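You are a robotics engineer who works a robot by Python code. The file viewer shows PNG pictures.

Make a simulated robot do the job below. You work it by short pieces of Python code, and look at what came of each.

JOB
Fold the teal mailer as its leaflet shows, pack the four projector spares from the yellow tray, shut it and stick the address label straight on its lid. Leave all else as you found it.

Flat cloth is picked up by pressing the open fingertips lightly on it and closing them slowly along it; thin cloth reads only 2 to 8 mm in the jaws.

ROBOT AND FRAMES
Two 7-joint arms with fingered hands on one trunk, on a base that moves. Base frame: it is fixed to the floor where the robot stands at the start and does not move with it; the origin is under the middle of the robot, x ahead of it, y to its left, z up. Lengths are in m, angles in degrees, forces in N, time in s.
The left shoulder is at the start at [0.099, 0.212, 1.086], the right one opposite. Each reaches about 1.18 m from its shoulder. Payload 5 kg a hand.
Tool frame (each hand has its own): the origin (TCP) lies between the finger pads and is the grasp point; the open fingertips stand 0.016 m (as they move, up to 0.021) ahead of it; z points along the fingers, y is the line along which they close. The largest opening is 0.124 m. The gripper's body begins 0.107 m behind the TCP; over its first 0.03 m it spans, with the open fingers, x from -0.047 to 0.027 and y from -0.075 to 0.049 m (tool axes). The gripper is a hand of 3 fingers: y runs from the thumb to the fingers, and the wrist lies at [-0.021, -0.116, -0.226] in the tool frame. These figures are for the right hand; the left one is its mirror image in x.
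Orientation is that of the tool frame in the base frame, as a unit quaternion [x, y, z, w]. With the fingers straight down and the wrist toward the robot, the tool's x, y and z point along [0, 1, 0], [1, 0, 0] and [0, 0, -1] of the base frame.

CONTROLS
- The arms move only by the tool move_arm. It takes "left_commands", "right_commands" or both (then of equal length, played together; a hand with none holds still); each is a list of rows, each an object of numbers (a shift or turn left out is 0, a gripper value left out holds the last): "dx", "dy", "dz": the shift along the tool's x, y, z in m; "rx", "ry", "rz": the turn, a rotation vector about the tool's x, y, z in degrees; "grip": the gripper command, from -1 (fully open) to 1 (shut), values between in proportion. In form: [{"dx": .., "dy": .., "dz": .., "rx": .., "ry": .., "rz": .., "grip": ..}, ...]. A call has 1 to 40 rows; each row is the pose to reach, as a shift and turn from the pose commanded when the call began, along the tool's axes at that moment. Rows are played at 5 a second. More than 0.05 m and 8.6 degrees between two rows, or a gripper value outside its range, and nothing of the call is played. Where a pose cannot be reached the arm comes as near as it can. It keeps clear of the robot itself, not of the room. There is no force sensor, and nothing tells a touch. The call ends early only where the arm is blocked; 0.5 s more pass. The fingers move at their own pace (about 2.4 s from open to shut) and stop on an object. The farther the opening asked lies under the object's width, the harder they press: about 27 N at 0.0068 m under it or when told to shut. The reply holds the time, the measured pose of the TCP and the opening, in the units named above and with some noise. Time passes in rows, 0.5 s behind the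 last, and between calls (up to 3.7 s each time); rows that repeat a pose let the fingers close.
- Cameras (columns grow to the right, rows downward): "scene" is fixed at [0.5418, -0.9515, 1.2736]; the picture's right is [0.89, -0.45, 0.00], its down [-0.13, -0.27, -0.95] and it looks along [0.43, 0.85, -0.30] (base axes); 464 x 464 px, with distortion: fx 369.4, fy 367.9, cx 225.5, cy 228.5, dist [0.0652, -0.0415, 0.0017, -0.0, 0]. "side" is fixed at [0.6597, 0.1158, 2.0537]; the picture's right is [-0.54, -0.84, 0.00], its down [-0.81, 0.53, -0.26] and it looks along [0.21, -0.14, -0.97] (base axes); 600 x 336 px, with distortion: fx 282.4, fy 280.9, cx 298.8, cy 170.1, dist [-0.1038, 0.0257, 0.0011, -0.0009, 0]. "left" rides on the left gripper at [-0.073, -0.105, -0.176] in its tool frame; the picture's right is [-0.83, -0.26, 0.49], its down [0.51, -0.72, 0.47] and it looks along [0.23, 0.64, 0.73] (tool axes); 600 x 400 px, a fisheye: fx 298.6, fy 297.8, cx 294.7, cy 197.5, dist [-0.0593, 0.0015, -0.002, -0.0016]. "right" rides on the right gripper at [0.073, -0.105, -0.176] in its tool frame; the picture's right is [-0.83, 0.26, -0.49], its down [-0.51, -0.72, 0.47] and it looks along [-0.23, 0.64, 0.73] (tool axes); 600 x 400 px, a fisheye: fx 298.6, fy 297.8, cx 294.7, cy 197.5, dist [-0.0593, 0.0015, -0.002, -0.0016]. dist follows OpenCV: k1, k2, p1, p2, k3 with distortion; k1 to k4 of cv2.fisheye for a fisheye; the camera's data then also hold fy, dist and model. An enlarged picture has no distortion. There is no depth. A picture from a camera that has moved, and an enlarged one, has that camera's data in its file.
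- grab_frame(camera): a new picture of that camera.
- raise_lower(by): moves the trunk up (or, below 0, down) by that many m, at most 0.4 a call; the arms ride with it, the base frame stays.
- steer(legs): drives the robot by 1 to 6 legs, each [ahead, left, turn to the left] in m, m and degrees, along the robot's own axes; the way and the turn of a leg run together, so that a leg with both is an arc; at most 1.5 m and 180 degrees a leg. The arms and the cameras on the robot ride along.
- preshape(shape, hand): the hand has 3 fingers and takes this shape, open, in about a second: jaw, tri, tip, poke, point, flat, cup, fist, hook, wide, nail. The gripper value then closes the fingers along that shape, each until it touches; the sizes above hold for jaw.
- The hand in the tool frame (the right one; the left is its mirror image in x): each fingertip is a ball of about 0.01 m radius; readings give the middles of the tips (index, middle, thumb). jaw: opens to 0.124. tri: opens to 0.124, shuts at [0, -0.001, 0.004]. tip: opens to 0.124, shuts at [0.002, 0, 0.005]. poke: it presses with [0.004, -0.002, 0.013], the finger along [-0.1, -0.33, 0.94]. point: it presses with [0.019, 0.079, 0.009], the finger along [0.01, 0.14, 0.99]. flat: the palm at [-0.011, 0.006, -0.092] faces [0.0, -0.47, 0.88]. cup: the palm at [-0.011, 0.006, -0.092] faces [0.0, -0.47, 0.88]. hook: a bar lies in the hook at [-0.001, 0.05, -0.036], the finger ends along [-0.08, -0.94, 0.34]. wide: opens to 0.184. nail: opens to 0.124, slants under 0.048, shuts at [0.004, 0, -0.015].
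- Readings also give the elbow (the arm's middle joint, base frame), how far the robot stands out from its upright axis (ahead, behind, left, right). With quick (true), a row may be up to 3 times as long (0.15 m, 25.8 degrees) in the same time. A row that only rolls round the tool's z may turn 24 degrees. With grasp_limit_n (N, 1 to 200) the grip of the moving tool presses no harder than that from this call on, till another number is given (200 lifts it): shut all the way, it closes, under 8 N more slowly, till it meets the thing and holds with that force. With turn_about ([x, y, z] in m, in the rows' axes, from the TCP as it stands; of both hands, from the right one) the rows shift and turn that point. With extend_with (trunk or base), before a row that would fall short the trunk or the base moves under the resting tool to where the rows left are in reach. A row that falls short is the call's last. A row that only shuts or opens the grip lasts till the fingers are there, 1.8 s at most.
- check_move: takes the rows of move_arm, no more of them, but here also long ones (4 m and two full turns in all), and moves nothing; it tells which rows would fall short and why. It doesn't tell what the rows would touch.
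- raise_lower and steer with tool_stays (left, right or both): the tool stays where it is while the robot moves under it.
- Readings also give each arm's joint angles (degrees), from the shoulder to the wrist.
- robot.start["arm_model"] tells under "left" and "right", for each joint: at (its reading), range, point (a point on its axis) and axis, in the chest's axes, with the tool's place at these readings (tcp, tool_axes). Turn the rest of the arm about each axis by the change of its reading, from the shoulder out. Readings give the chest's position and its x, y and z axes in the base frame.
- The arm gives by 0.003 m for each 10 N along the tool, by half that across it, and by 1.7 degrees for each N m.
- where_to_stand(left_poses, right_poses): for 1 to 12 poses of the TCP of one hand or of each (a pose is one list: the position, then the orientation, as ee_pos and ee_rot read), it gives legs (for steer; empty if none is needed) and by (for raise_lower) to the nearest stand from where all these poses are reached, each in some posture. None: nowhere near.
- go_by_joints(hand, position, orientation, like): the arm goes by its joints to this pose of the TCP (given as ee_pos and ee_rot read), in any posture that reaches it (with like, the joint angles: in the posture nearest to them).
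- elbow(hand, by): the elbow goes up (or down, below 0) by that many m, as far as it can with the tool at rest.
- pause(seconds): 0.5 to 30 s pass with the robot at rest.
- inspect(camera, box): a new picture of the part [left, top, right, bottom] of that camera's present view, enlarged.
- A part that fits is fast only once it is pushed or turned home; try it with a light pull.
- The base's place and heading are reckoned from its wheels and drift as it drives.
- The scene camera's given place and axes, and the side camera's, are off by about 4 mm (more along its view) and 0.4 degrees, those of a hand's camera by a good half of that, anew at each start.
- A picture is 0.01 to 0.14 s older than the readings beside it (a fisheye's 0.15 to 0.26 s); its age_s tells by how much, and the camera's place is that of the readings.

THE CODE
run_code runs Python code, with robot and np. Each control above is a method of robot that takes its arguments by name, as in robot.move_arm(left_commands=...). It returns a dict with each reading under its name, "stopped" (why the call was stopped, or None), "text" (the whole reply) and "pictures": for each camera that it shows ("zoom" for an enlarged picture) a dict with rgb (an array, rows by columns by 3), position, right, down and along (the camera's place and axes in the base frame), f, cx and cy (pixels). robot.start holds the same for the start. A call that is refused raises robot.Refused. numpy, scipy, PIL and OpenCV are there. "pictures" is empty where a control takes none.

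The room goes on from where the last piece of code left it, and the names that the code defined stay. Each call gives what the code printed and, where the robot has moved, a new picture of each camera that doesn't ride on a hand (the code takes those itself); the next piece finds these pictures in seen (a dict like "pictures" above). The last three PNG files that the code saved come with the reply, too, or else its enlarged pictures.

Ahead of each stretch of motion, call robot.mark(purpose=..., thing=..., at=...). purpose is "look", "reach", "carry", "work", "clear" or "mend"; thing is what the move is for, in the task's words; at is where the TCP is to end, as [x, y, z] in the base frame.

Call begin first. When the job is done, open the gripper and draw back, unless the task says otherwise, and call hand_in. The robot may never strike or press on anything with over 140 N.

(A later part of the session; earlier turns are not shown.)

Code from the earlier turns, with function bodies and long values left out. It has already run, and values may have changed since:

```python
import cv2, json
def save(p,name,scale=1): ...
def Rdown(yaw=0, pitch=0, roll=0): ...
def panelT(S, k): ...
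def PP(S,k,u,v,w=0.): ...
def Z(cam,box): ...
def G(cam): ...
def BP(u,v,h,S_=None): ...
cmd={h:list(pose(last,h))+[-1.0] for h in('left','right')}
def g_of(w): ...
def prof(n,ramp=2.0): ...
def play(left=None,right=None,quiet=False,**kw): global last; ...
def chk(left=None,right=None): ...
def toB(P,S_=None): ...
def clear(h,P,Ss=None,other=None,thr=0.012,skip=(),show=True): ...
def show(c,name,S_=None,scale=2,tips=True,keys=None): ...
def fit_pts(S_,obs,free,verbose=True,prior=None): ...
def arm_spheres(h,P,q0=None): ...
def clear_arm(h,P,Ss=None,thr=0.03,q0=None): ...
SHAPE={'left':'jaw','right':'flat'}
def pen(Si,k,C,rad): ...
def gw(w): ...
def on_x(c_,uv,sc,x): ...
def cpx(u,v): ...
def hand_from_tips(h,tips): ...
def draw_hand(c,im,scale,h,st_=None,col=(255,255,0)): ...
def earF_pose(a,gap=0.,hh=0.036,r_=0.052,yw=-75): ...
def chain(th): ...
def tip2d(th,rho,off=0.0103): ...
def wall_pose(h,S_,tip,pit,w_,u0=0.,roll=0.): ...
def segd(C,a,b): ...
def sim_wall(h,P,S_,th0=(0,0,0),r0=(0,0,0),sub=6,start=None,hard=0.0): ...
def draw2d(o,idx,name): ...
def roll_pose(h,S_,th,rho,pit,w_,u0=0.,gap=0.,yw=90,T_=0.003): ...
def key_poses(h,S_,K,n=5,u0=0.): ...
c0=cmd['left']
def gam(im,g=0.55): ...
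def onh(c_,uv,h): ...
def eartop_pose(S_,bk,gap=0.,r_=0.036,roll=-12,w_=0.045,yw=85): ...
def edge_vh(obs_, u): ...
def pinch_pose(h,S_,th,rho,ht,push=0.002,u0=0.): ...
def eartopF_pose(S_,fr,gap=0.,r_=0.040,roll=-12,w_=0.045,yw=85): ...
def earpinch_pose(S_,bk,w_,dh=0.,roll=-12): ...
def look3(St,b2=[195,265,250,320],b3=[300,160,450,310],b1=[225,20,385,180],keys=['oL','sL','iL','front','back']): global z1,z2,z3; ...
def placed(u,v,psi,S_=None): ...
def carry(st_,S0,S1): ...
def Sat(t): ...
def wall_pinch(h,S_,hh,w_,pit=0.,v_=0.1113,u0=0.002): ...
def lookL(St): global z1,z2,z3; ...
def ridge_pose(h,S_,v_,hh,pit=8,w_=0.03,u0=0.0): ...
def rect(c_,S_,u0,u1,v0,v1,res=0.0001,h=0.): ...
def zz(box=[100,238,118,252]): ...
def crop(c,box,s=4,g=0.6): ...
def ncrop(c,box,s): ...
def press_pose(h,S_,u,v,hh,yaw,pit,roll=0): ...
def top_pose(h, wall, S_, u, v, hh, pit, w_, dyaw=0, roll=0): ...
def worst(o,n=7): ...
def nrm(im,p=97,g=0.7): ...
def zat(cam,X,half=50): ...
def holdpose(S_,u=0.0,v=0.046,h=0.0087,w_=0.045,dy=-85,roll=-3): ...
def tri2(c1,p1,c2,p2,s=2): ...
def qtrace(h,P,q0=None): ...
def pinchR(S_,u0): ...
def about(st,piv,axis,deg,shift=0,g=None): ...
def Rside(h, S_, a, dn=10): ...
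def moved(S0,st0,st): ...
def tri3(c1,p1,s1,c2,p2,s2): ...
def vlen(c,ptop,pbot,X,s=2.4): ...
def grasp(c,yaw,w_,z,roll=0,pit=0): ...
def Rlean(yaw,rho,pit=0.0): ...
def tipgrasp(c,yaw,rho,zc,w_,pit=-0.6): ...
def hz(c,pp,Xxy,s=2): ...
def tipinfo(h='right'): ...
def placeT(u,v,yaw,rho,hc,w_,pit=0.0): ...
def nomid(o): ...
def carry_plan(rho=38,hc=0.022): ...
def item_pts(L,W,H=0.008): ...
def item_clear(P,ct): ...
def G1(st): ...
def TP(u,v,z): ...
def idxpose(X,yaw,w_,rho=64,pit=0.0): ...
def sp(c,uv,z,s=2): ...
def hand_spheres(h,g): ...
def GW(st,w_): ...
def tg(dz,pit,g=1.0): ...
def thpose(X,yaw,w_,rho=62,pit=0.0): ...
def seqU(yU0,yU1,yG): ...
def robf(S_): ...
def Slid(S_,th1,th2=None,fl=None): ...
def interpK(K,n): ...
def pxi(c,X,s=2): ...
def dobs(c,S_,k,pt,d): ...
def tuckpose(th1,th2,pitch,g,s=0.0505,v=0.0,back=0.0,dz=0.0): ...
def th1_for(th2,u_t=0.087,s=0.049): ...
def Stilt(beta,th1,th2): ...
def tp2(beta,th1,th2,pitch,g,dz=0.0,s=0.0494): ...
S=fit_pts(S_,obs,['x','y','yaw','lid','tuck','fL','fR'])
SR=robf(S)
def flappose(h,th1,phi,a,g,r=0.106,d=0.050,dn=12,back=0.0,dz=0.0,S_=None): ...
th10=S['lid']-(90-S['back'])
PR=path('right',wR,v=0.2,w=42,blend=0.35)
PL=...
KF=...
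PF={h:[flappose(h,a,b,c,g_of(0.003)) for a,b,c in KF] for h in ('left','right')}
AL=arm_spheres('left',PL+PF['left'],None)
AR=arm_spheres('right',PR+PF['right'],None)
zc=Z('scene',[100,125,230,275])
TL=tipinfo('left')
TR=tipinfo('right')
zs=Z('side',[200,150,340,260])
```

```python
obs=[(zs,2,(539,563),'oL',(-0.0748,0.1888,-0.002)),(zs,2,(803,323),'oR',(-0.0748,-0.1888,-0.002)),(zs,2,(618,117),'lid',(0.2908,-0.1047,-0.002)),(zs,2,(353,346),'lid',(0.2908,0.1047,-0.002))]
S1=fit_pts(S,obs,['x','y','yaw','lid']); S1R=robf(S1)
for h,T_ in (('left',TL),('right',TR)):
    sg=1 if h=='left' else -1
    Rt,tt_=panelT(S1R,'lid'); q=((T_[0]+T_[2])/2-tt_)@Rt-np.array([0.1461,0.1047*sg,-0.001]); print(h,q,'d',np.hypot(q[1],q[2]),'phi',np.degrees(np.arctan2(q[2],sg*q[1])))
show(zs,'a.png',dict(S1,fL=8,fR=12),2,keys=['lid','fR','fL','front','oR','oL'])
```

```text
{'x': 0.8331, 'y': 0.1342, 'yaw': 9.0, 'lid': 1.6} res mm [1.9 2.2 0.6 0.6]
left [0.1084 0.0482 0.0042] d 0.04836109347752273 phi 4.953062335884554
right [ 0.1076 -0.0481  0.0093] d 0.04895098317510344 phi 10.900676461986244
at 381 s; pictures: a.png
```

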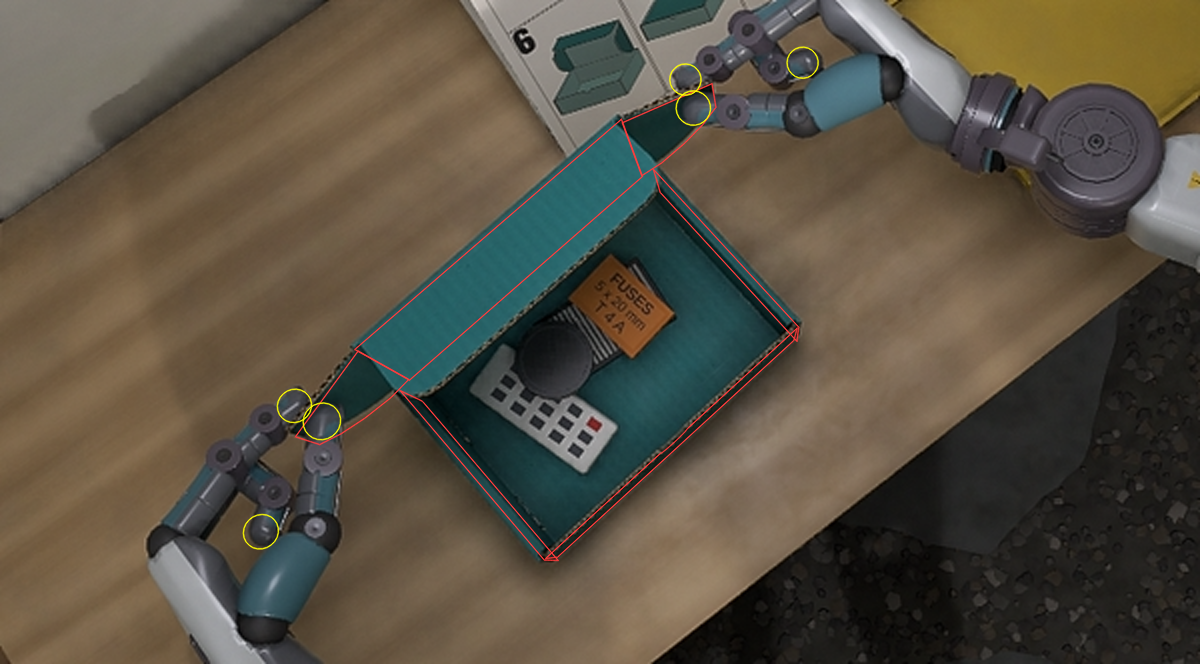

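```python
S=S1; SR=S1R; th10=S['lid']-(90-S['back'])
TPt={'left':np.array([-0.002,-0.0014,0.004]),'right':np.array([0.003,-0.004,0.0041])}
RD={'left':(0.1068,0.0484),'right':(0.1072,0.049)}
def flappose(h,th1,phi,a,g,dn=12,back=0.0,dz=0.0,S_=None):
    S_=S_ or SR; sg=1 if h=='left' else -1; r,d=RD[h]
    T_=Slid(S_,th1,None,phi); X=PP(T_,'fL' if sg>0 else 'fR',0.1461+r,sg*(0.1047+d),-0.001); R=Rside(h,S_,a,dn)
    return (X-R@(TPt[h]+np.array([0,0,back]))+np.array([0,0,dz]),R,g)
print(flappose('left',th10,5,28,1)[0]-cmd['left'][0],flappose('right',th10,10,28,1)[0]-cmd['right'][0])
ph=8+(101-8)*np.array(prof(12)); aa=np.interp(ph,[8,28,46,64,82,96,101],[29,42,51,58,64,67,67])
PFo={h:[flappose(h,th10,p_,a_,1.0,dz=-0.0003) for p_,a_ in zip(ph,aa)] for h in ('left','right')}
print(np.round(ph),np.round(aa))
play(left=PFo['left'],right=PFo['right'])
TL=tipinfo('left'); TR=tipinfo('right')
zs=Z('side',[200,150,340,260]); show(zs,'a.png',dict(S,fL=97,fR=97),2,keys=['lid','fR','fL','front','oR','oL'])
save(gam(G('left')['rgb'],0.7),'b.png',2); save(gam(G('right')['rgb'],0.7),'c.png',2)
```

```text
[-0.0001 -0.0011  0.0001] [ 0.0005  0.0009 -0.0003]
[ 12.  21.  30.  39.  48.  57.  66.  74.  83.  92.  99. 101.] [32. 38. 43. 48. 52. 55. 59. 61. 64. 66. 67. 67.]
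t 383.8 rows 12
left pos [0.8486 0.2402 1.0329] err mm [0.2 3.2 2.5] deg [-0.3 -0.1  0.5] w 0.0 q [34.4, -0.5, -37.9, 118.4, -59.7, -77.7, 131.4] 
   tips [[-0.0033, 0.0093, 0.0057], [0.0129, -0.0017, -0.0708], [-0.0018, -0.0108, 0.004]]
right pos [0.8791 0.0366 1.0311] err mm [-0.5 -3.6  1.2] deg [ 0.1  0.1 -0.7] w 0.0 q [41.5, 46.8, -36.3, 126.2, -20.2, -62.4, 150.3] 
   tips [[0.0041, 0.0059, 0.0048], [-0.0133, -0.0033, -0.0711], [0.0003, -0.0145, 0.0039]]
tips [0.8569 0.2478 1.0349] [0.8502 0.2287 1.0339] dist 0.0202
tips [0.8869 0.0344 1.0341] [0.8749 0.051  1.0306] dist 0.0208
at 384 s; pictures: scene, side, a.png, b.png, c.png
```

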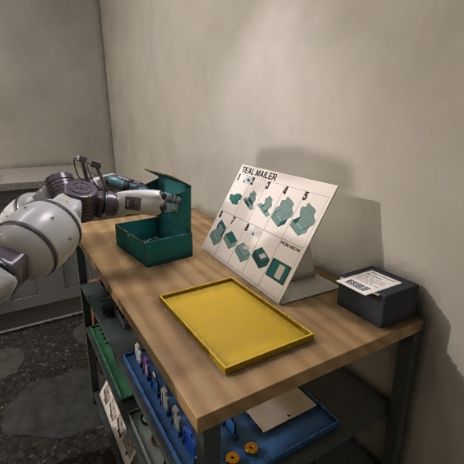

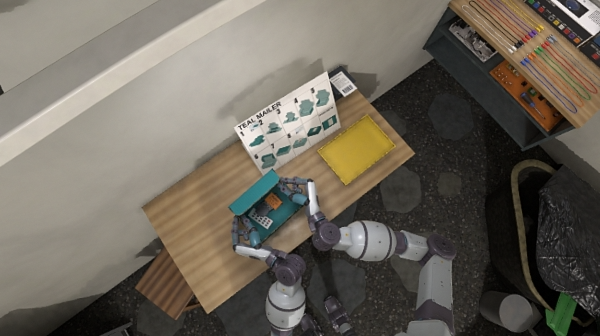

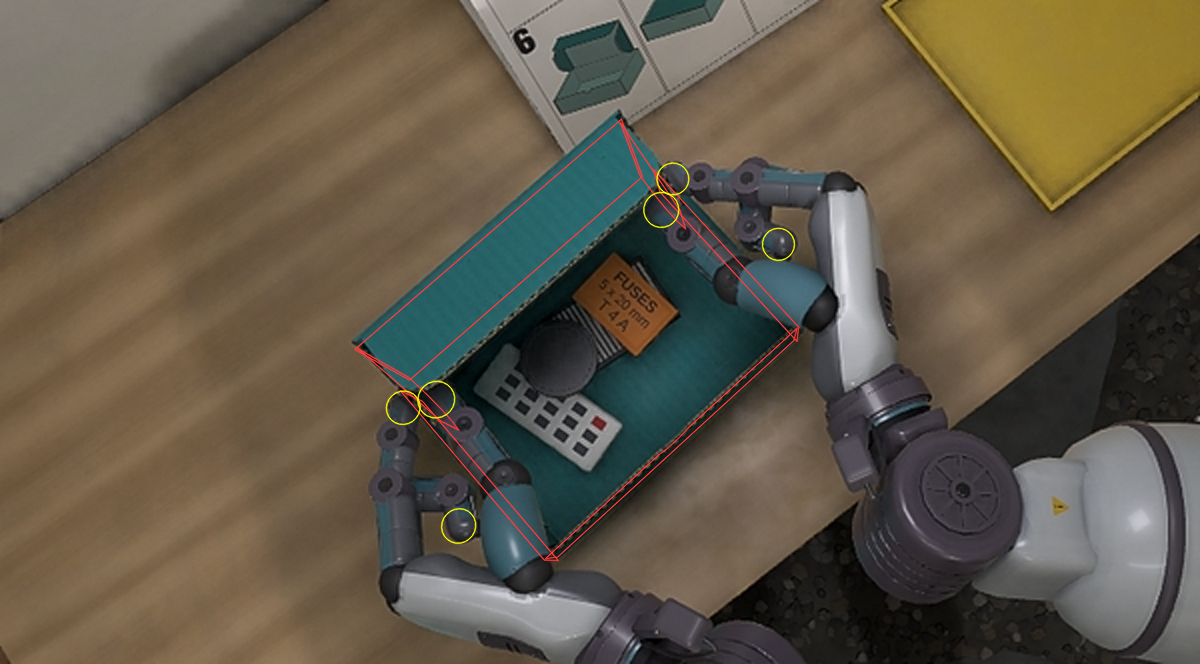

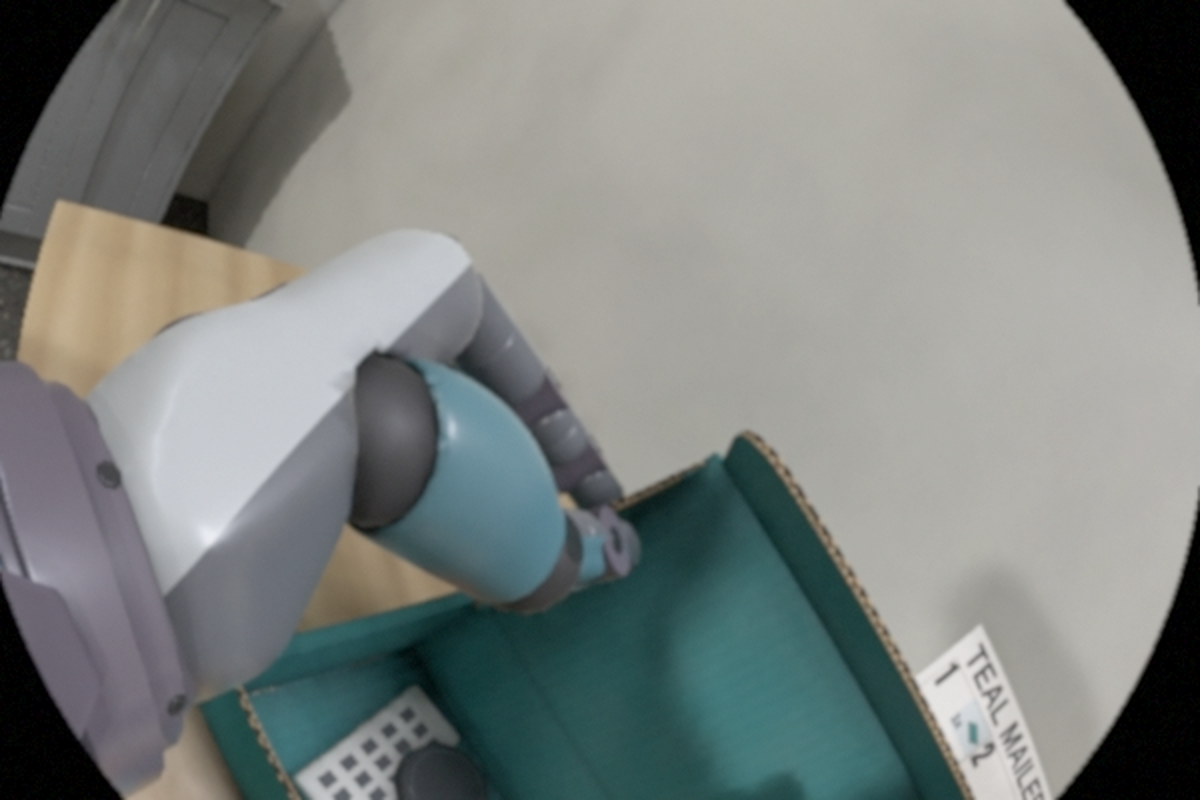

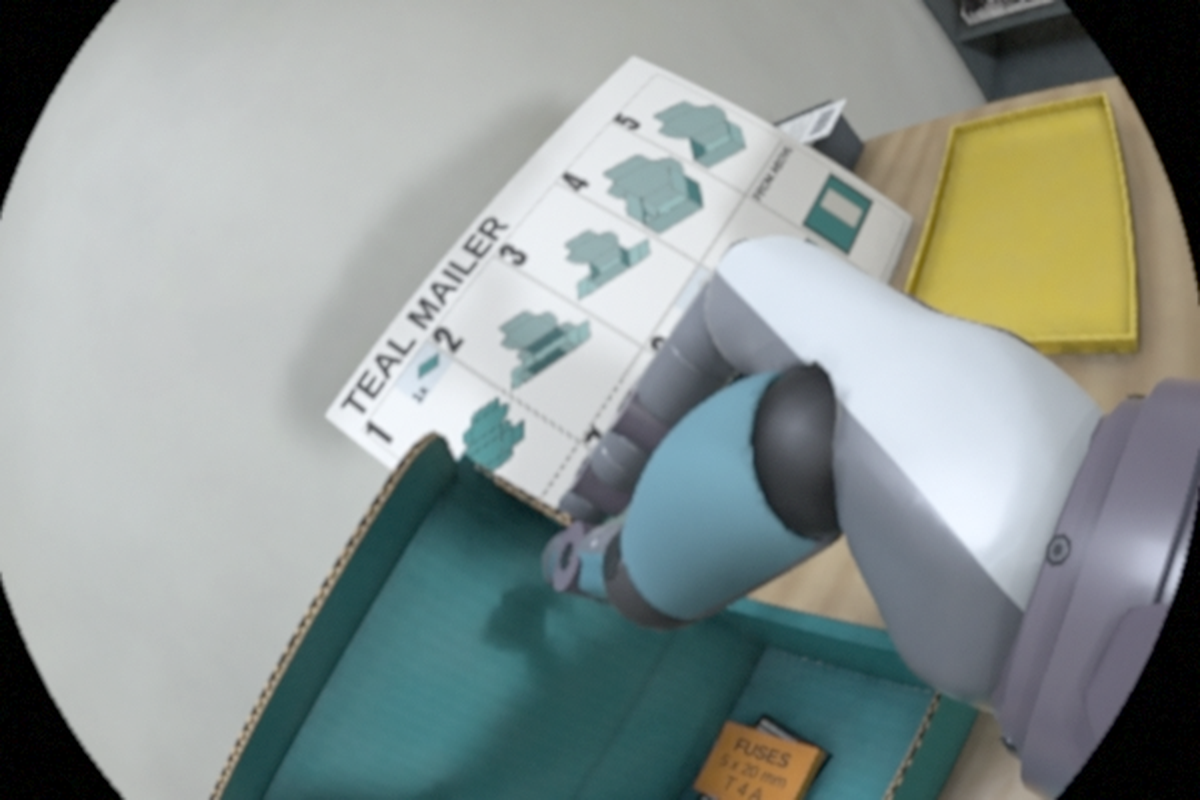

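```python
zc=Z('scene',[100,145,220,275]); save(zc,'b.png',2)
zs=Z('side',[225,165,315,240]); save(zs,'a.png',2)
```

```text
at 384 s; pictures: b.png, a.png
```

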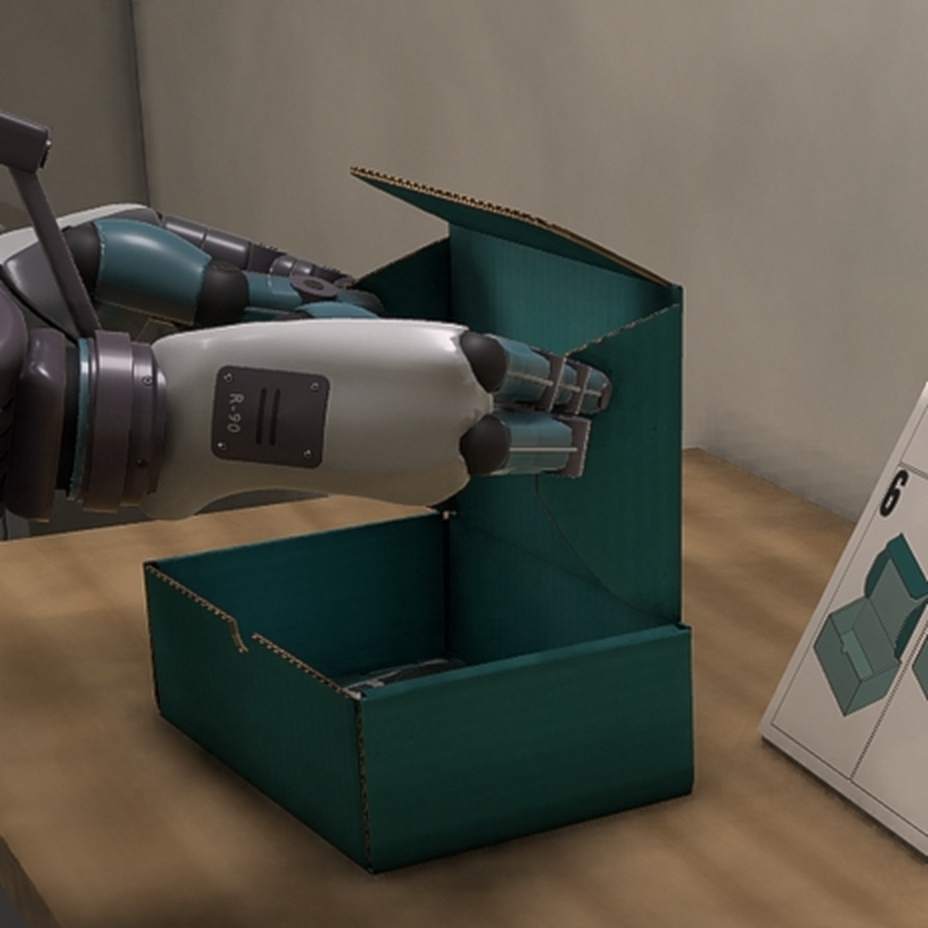

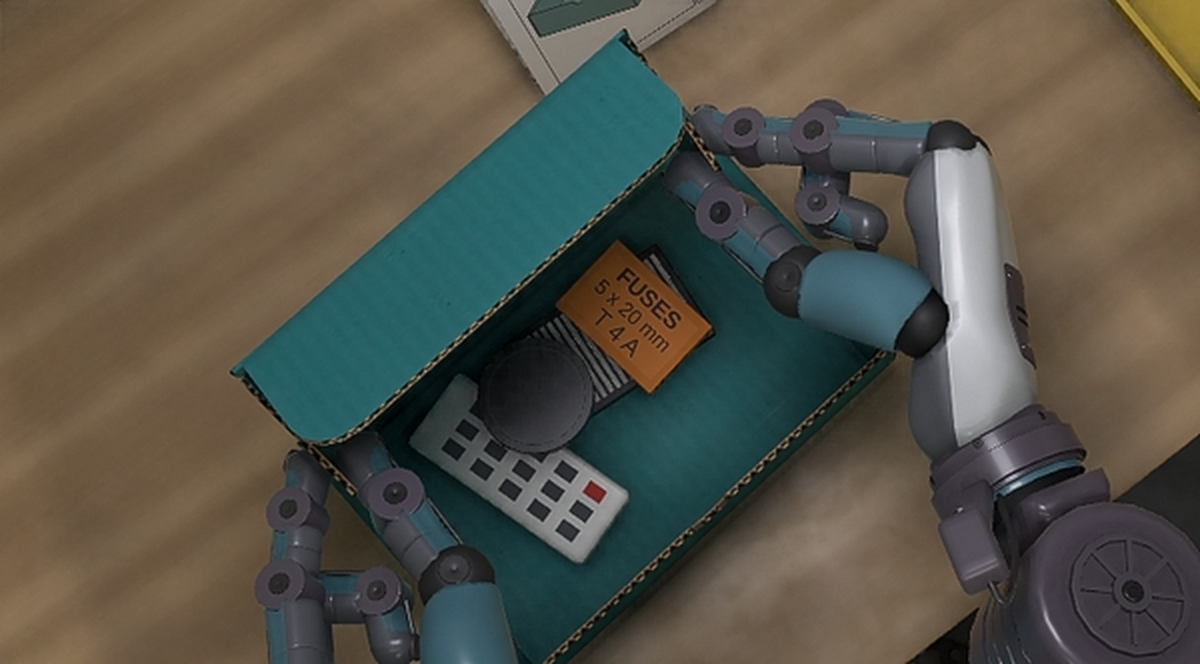

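```python
obs=[(zc,2,(371,873),'base',(-0.0758,-0.1166,-0.002)),(zc,2,(693,793),'base',(0.0758,-0.1166,-0.002)),(zc,2,(682,286),'lid',(0.2908,-0.1047,-0.002)),(zc,2,(691,629),'oR',(0.0748,-0.1888,-0.002)),(zc,2,(364,703),'oR',(-0.0748,-0.1888,-0.002)),(zc,2,(143,563),'oL',(-0.0748,0.1888,-0.002)),
 (zs,2,(624,29),'lid',(0.2908,-0.1047,-0.002)),(zs,2,(230,372),'lid',(0.2908,0.1047,-0.002)),(zs,2,(716,168),'fR',(0.2618,-0.1675,-0.001)),(zs,2,(357,495),'fL',(0.2618,0.1675,-0.001))]
S1=fit_pts(dict(S,fL=97,fR=97),obs,['x','y','yaw','lid','fL','fR']); S1R=robf(S1)
for h,T_ in (('left',TL),('right',TR)):
    sg=1 if h=='left' else -1
    Rt,tt_=panelT(S1R,'lid'); q=((T_[0]+T_[2])/2-tt_)@Rt-np.array([0.1461,0.1047*sg,-0.001]); print(h,q,'d',np.hypot(q[1],q[2]),'phi',np.degrees(np.arctan2(q[2],sg*q[1])))
show(zs,'a.png',S1,2,keys=['lid','fR','fL','front','oR','oL','iL','iR'])
```

```text
{'x': 0.8347, 'y': 0.1318, 'yaw': 9.6, 'lid': 1.2, 'fL': 92.9, 'fR': 97.1} res mm [2.5 1.7 2.1 1.1 1.4 0.5 1.  1.5 0.4 0.9]
left [ 0.1091 -0.0036  0.0464] d 0.04652757785467541 phi 94.40907798453264
right [0.1069 0.0085 0.052 ] d 0.05271503635359201 phi 99.25308050844933
at 384 s; pictures: a.png
```

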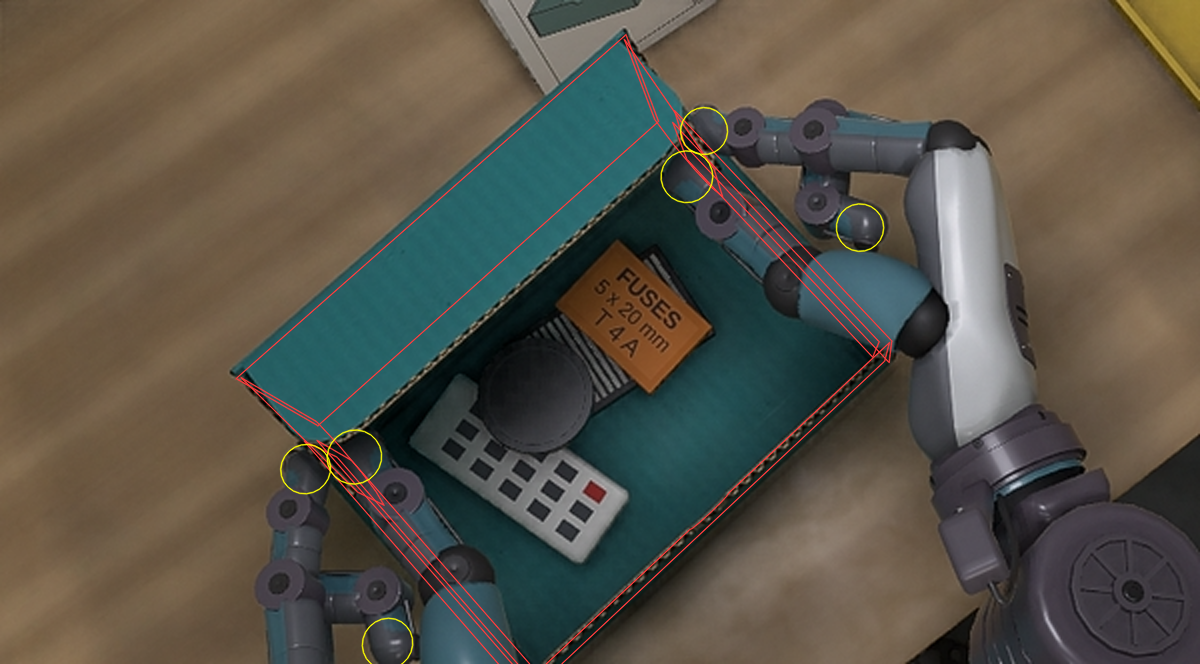

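```python
S=S1; SR=S1R; th10=S['lid']-(90-S['back'])
Hh=PP(SR,'lid',0.1461,0,-0.001); Vv=BP(0,1,0,SR)-BP(0,0,0,SR)
def swing(h,deg,inw=0.0):
    p,R,g=c0[h]; sg=1 if h=='left' else -1; X=p+R@TPt[h]
    Rr=cv2.Rodrigues(-Vv*np.radians(deg))[0]
    return (Hh+Rr@(X-Hh)-R@TPt[h]-sg*Vv*inw,R,g)
c0={h:tuple(cmd[h]) for h in cmd}
tot=52-th10; dg=tot*np.array(prof(11))
PS={h:[swing(h,d_,(0.002 if h=='left' else 0.0)*min(1,d_/8)) for d_ in dg] for h in cmd}
Ss=[Slid(SR,th10+d_) for d_ in dg]
print(np.round(toB(PS['left'][-1][0],SR),4),np.round(toB(PS['right'][-1][0],SR),4))
for h,o in (('left','right'),('right','left')):
    print(h,worst(clear(h,[GW(s,0.003) for s in PS[h]],Ss,other=PS[o],thr=0.03,skip=('fL','fR'),show=False),8))
robot.mark(purpose='work',thing='mailer lid (swing it down, side flaps inside)',at=[float(x) for x in PS['left'][-1][0]])
play(left=PS['left'],right=PS['right'])
TL=tipinfo('left'); TR=tipinfo('right')
zc=Z('scene',[100,165,210,275]); save(zc,'b.png',2)
zs=Z('side',[225,165,315,255]); save(zs,'a.png',2)
save(gam(G('left')['rgb'],0.7),'c.png',2)
```

```text
[-0.0393  0.0987  0.0975] [-0.0406 -0.0985  0.0946]
left tuck/th1 6@10, oL/mid2 9@10, sL/mid2 10@10, front/mid2 11@10, tuck/th2 11@10, eFL/mid2 13@10, iL/mid2 13@10, sL/idxT 14@10
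right oR/mid2 6@10, sR/mid2 8@10, tuck/th1 8@10, front/mid2 9@10, eFR/mid2 10@10, sR/idxT 11@10, iR/idxT 11@10, iR/mid2 11@10
t 386.2 rows 11
left pos [0.7813 0.2266 0.9542] err mm [-0.1  3.   3.9] deg [-0.2 -0.6  0.5] w 0.0001 q [30.0, 7.5, -48.2, 118.3, -64.6, -82.8, 144.5] 
   tips [[-0.0027, 0.0108, 0.0063], [0.0129, -0.0017, -0.0708], [0.0004, -0.0119, 0.0048]]
right pos [0.8121 0.027  0.9488] err mm [-1.  -1.9  1.4] deg [ 0.2 -0.1 -0.5] w 0.0 q [21.4, 41.3, -25.8, 127.5, -31.8, -52.7, 149.9] 
   tips [[0.0041, 0.0059, 0.0048], [-0.0133, -0.0033, -0.0711], [0.0003, -0.0144, 0.0046]]
tips [0.7904 0.2355 0.9556] [0.783  0.2139 0.9529] dist 0.023
tips [0.8199 0.0249 0.9518] [0.8085 0.0417 0.9482] dist 0.0207
at 386 s; pictures: scene, side, b.png, a.png, c.png
```

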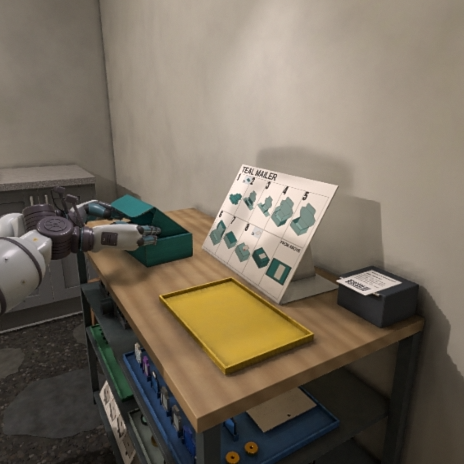

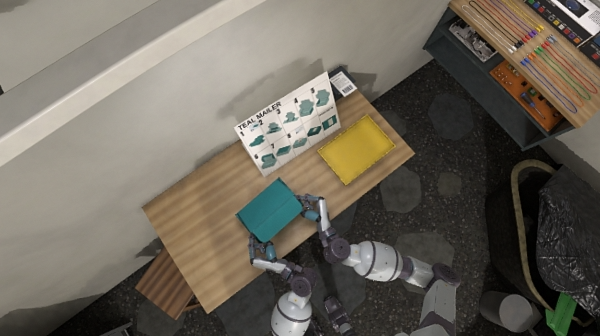

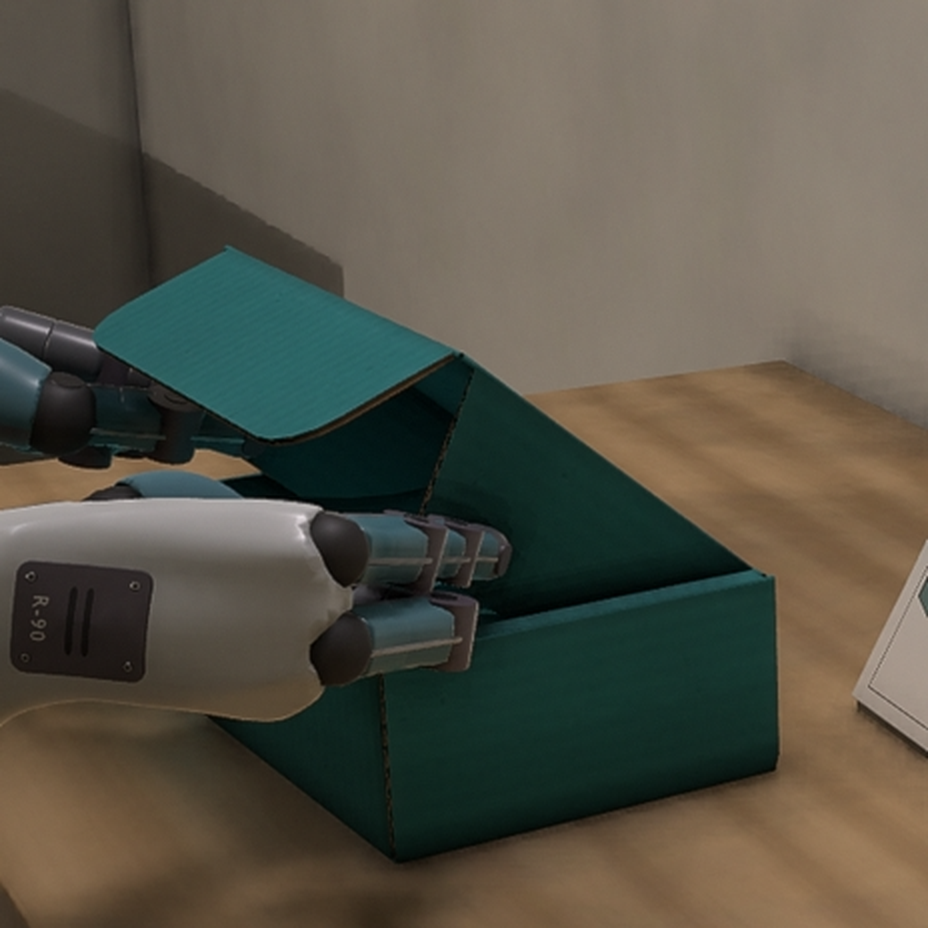

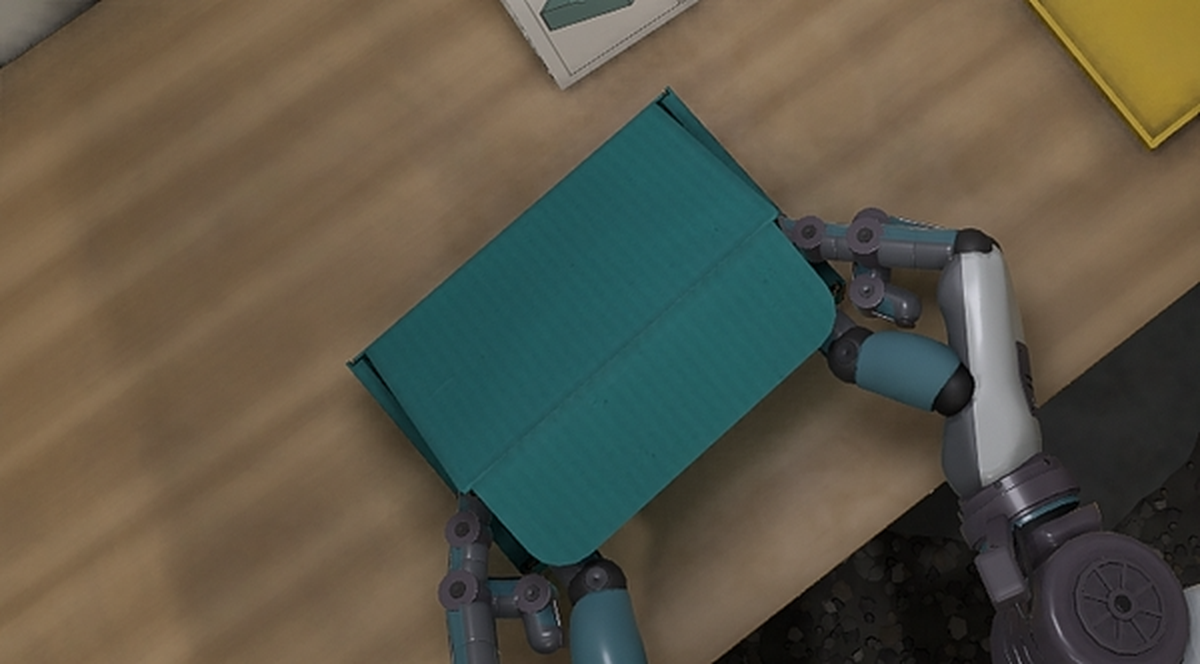

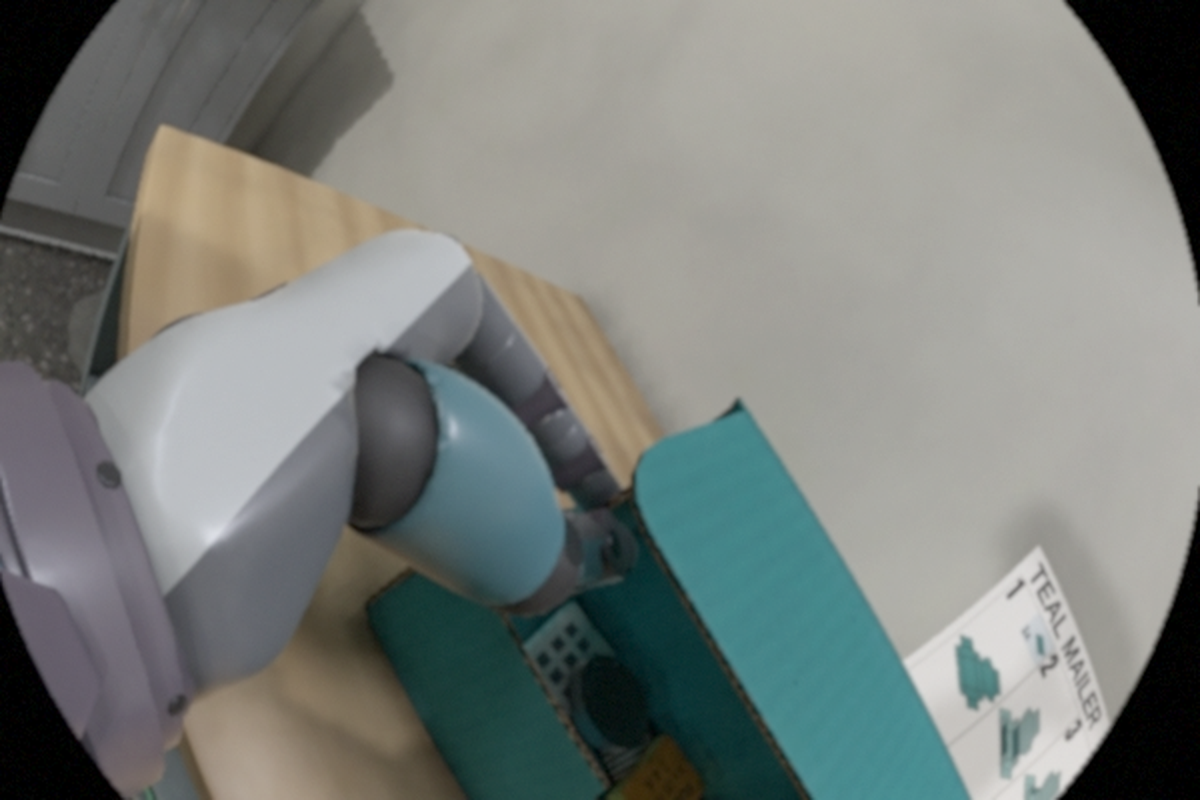

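```python
obs=[(zc,2,(397,862),'base',(-0.0758,-0.1166,-0.002)),(zc,2,(777,770),'base',(0.0758,-0.1166,-0.002)),(zc,2,(463,353),'lid',(0.2908,-0.1047,-0.002)),(zc,2,(226,246),'lid',(0.2908,0.1047,-0.002)),(zc,2,(775,577),'oR',(0.0748,-0.1888,-0.002)),
 (zs,2,(777,212),'lid',(0.2908,-0.1047,-0.002)),(zs,2,(464,492),'lid',(0.2908,0.1047,-0.002)),(zs,2,(670,87),'oR',(0.0748,-0.1888,-0.002)),(zs,2,(346,364),'oL',(0.0748,0.1888,-0.002)),
 (zs,2,(822,345),'tuck',(0.357,-0.0775,-0.002)),(zs,2,(590,553),'tuck',(0.357,0.0775,-0.002)),(zc,2,(238,425),'tuck',(0.357,-0.0775,-0.001))]
S=fit_pts(Slid(S,52),obs,['x','y','yaw','lid','tuck']); SR=robf(S); th10=S['lid']-(90-S['back']); print('theta1',th10)
show(zc,'b.png',S,2,keys=['lid','tuck','fR','front','oR','oL']); show(zs,'a.png',S,2,keys=['lid','tuck','front','oR','oL'])
for k,pt in [('lid',(0.1461,0,-0.001)),('lid',(0.2908,0,-0.001)),('tuck',(0.357,0,-0.001)),('front',(-0.1458,0.02,0)),('front',(-0.1458,0.02,-0.002))]: print(k,toB(PP(S,k,*pt),S))
```

```text
{'x': 0.8354, 'y': 0.1324, 'yaw': 8.6, 'lid': 52.7, 'tuck': 54.3} res mm [3.  1.1 3.8 3.7 2.  0.4 1.2 2.2 1.8 0.4 1.2 5.4]
theta1 49.81134220563503
lid [0.0775 0.     0.0712]
lid [-0.0331 -0.      0.1646]
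tuck [-0.0973 -0.      0.1484]
front [-0.0744  0.02    0.071 ]
front [-0.0764  0.02    0.071 ]
at 386 s; pictures: b.png, a.png
```

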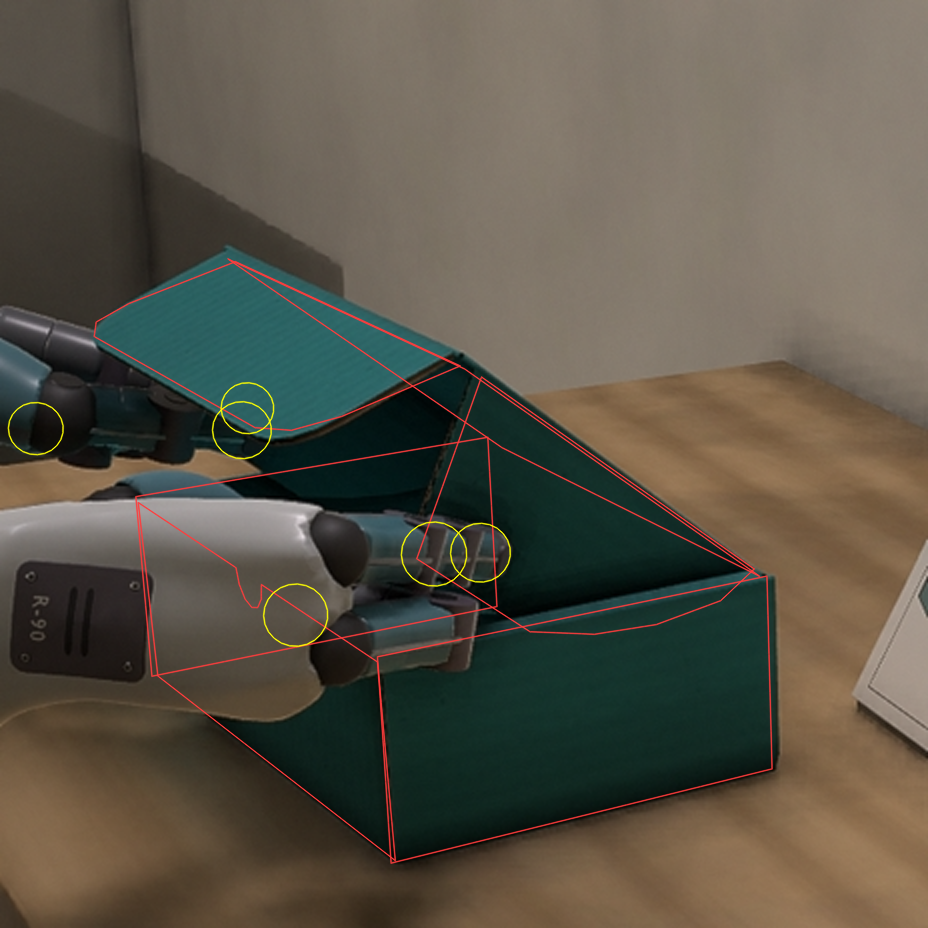

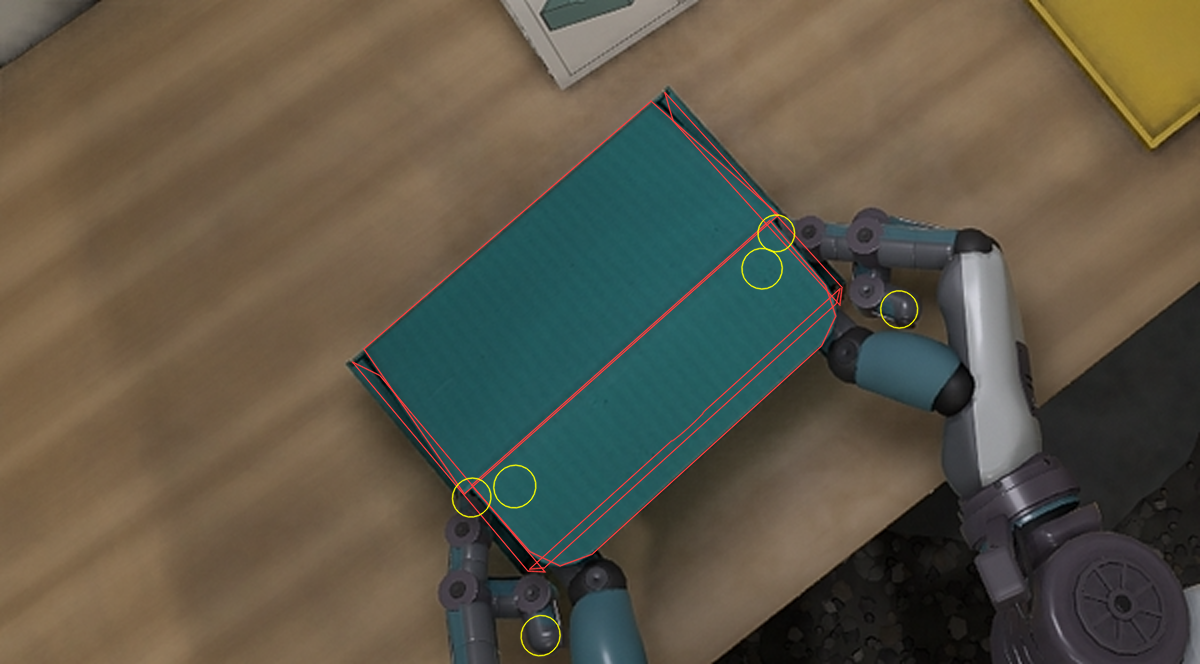

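```python
for nm_,a_,b_ in [('TR',(777,212),(463,353)),('TL',(464,492),(226,246)),('oR back top',(670,87),(775,577)),('hingeR',(654,102),(754,569))]:
    X,e=tri3(zs,a_,2,zc,b_,2); print(nm_,np.round(toB(X,S),4),round(e*1000,1))
obs2=obs[:9]+[(zs,2,(654,102),'lid',(0.1461,-0.1047,-0.002)),(zs,2,(365,351),'lid',(0.1461,0.1047,-0.002)),(zc,2,(754,569),'lid',(0.1461,-0.1047,-0.002))]
S2=fit_pts(S,obs2,['x','y','z','yaw','back','lid'])
zr=Z('left',[280,180,440,330]); show(zr,'c.png',robf(S),2,keys=['lid','tuck','front','fL','oL'])
```

```text
TR [-0.0334 -0.1045  0.1691] 0.5
TL [-0.0341  0.1038  0.169 ] 0.4
oR back top [ 0.0752 -0.118   0.0737] 1.0
hingeR [ 0.0743 -0.1054  0.0736] 0.2
{'x': 0.8363, 'y': 0.1322, 'z': 0.854, 'yaw': 8.7, 'back': 90.7, 'lid': 47.8} res mm [1.4 1.5 0.3 0.3 1.6 0.8 0.6 2.3 1.5 0.5 0.3 0.2]
at 386 s; pictures: c.png
```

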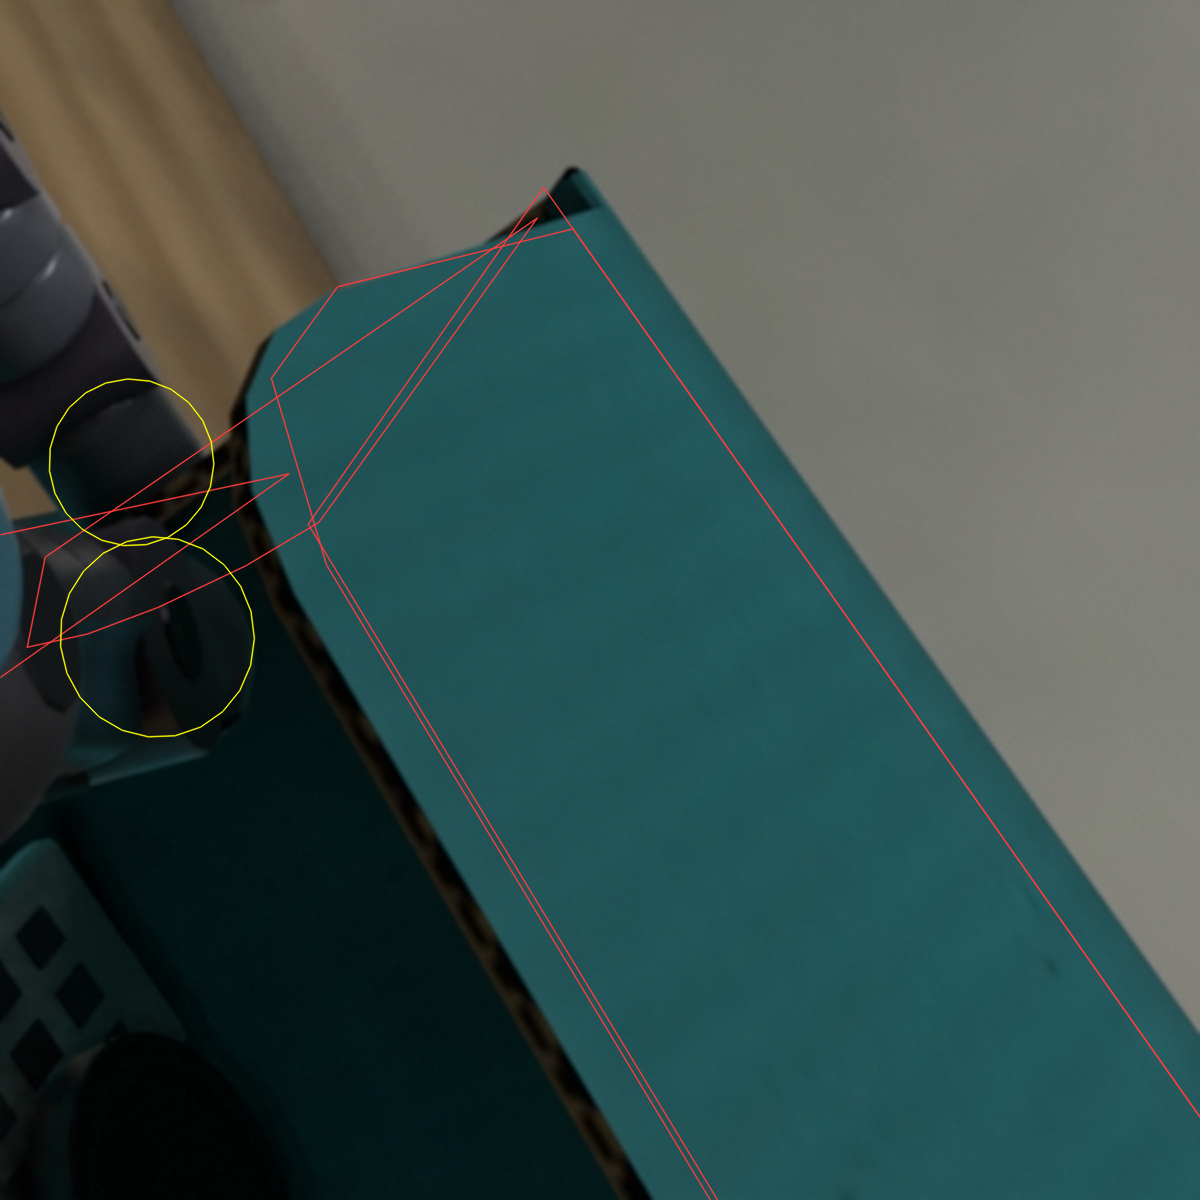

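```python
S2['O'][2]=0.8535
S=fit_pts(dict(S2,tuck=62),obs[9:11],['tuck']); SR=robf(S); th10=S['lid']-(90-S['back']); print(th10)
show(zr,'c.png',SR,2,keys=['lid','tuck','front','fL','oL'])
from scipy.optimize import brentq
RT,RI=0.0102,0.0088
def vtool(th1,th2,s_t,w_,v=0.0,S_=None,dthumb=0.0,dindex=0.0):
    S_=S_ or SR; T_=Slid(S_,th1,th2)
    th=PP(T_,'tuck',0.2908+s_t,v,-0.0025-RT+dthumb); D=w_+0.0203
    f=lambda s: np.linalg.norm(PP(T_,'lid',0.2908-s,v,-0.0025-RI+dindex)-th)-D
    si=brentq(f,-0.005,0.12); ix=PP(T_,'lid',0.2908-si,v,-0.0025-RI+dindex)
    d=toB(ix,S_)-toB(th,S_); pit=np.degrees(np.arctan2(d[2],d[0])); R=Rdown(S_['yaw'],pit-1.2,0)
    return (th-R@np.array([0,-w_/2-0.0107,0.0035]),R,g_of(w_)),si,pit
wV=0.044
for a,b,s in [(48.5,64,0.036),(52,75,0.037),(56,90,0.038),(60,102,0.038),(63,107,0.038),(70,106,0.038)]:
    st,si,pit=vtool(a,b,s,wV); T_=Slid(SR,a,b)
    print(a,b,'s_index',round(si,4),'pitch',round(pit,1),'tip',np.round(toB(PP(T_,'tuck',0.357,0,-0.0025),SR),4),worst(clear('right',[st],T_,thr=0.02,show=False),7))
```

```text
{'tuck': 62.1} res mm [0.3 1.4]
48.50740007335442
48.5 64 s_index 0.0259 pitch -5.8 tip [-0.0972 -0.      0.1432] lid/idxT -2@0, tuck/thT 1@0, lid/idx3 7@0, lid/idx2 14@0, tuck/th3 15@0, tuck/idxT 18@0
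52 75 s_index 0.0269 pitch 4.0 tip [-0.0948 -0.      0.1217] lid/idxT -2@0, tuck/thT 1@0, lid/idx3 7@0, lid/idx2 14@0, tuck/th3 15@0, tuck/idxT 19@0
56 90 s_index 0.0307 pitch 14.7 tip [-0.0853  0.      0.0982] lid/idxT -2@0, tuck/thT 1@0, lid/idx3 7@0, lid/idx2 14@0, tuck/th3 14@0, lid/mid2 20@0, tuck/mid2 20@0
60 102 s_index 0.037 pitch 20.9 tip [-0.0742  0.      0.0811] lid/idxT -2@0, tuck/thT 1@0, lid/idx3 7@0, lid/idx2 13@0, tuck/th3 13@0, lid/mid2 14@0, tuck/mid2 14@0
63 107 s_index 0.0403 pitch 24.1 tip [-0.069  -0.      0.0721] lid/idxT -2@0, tuck/thT 1@0, lid/idx3 7@0, lid/mid2 13@0, tuck/mid2 13@0, tuck/th3 13@0, lid/idx2 13@0
70 106 s_index 0.0396 pitch 31.1 tip [-0.0691  0.      0.0549] lid/idxT -2@0, tuck/thT 1@0, front/thT 6@0, lid/idx3 7@0, lid/mid2 13@0, tuck/mid2 13@0, tuck/th3 13@0
at 386 s; pictures: c.png
```

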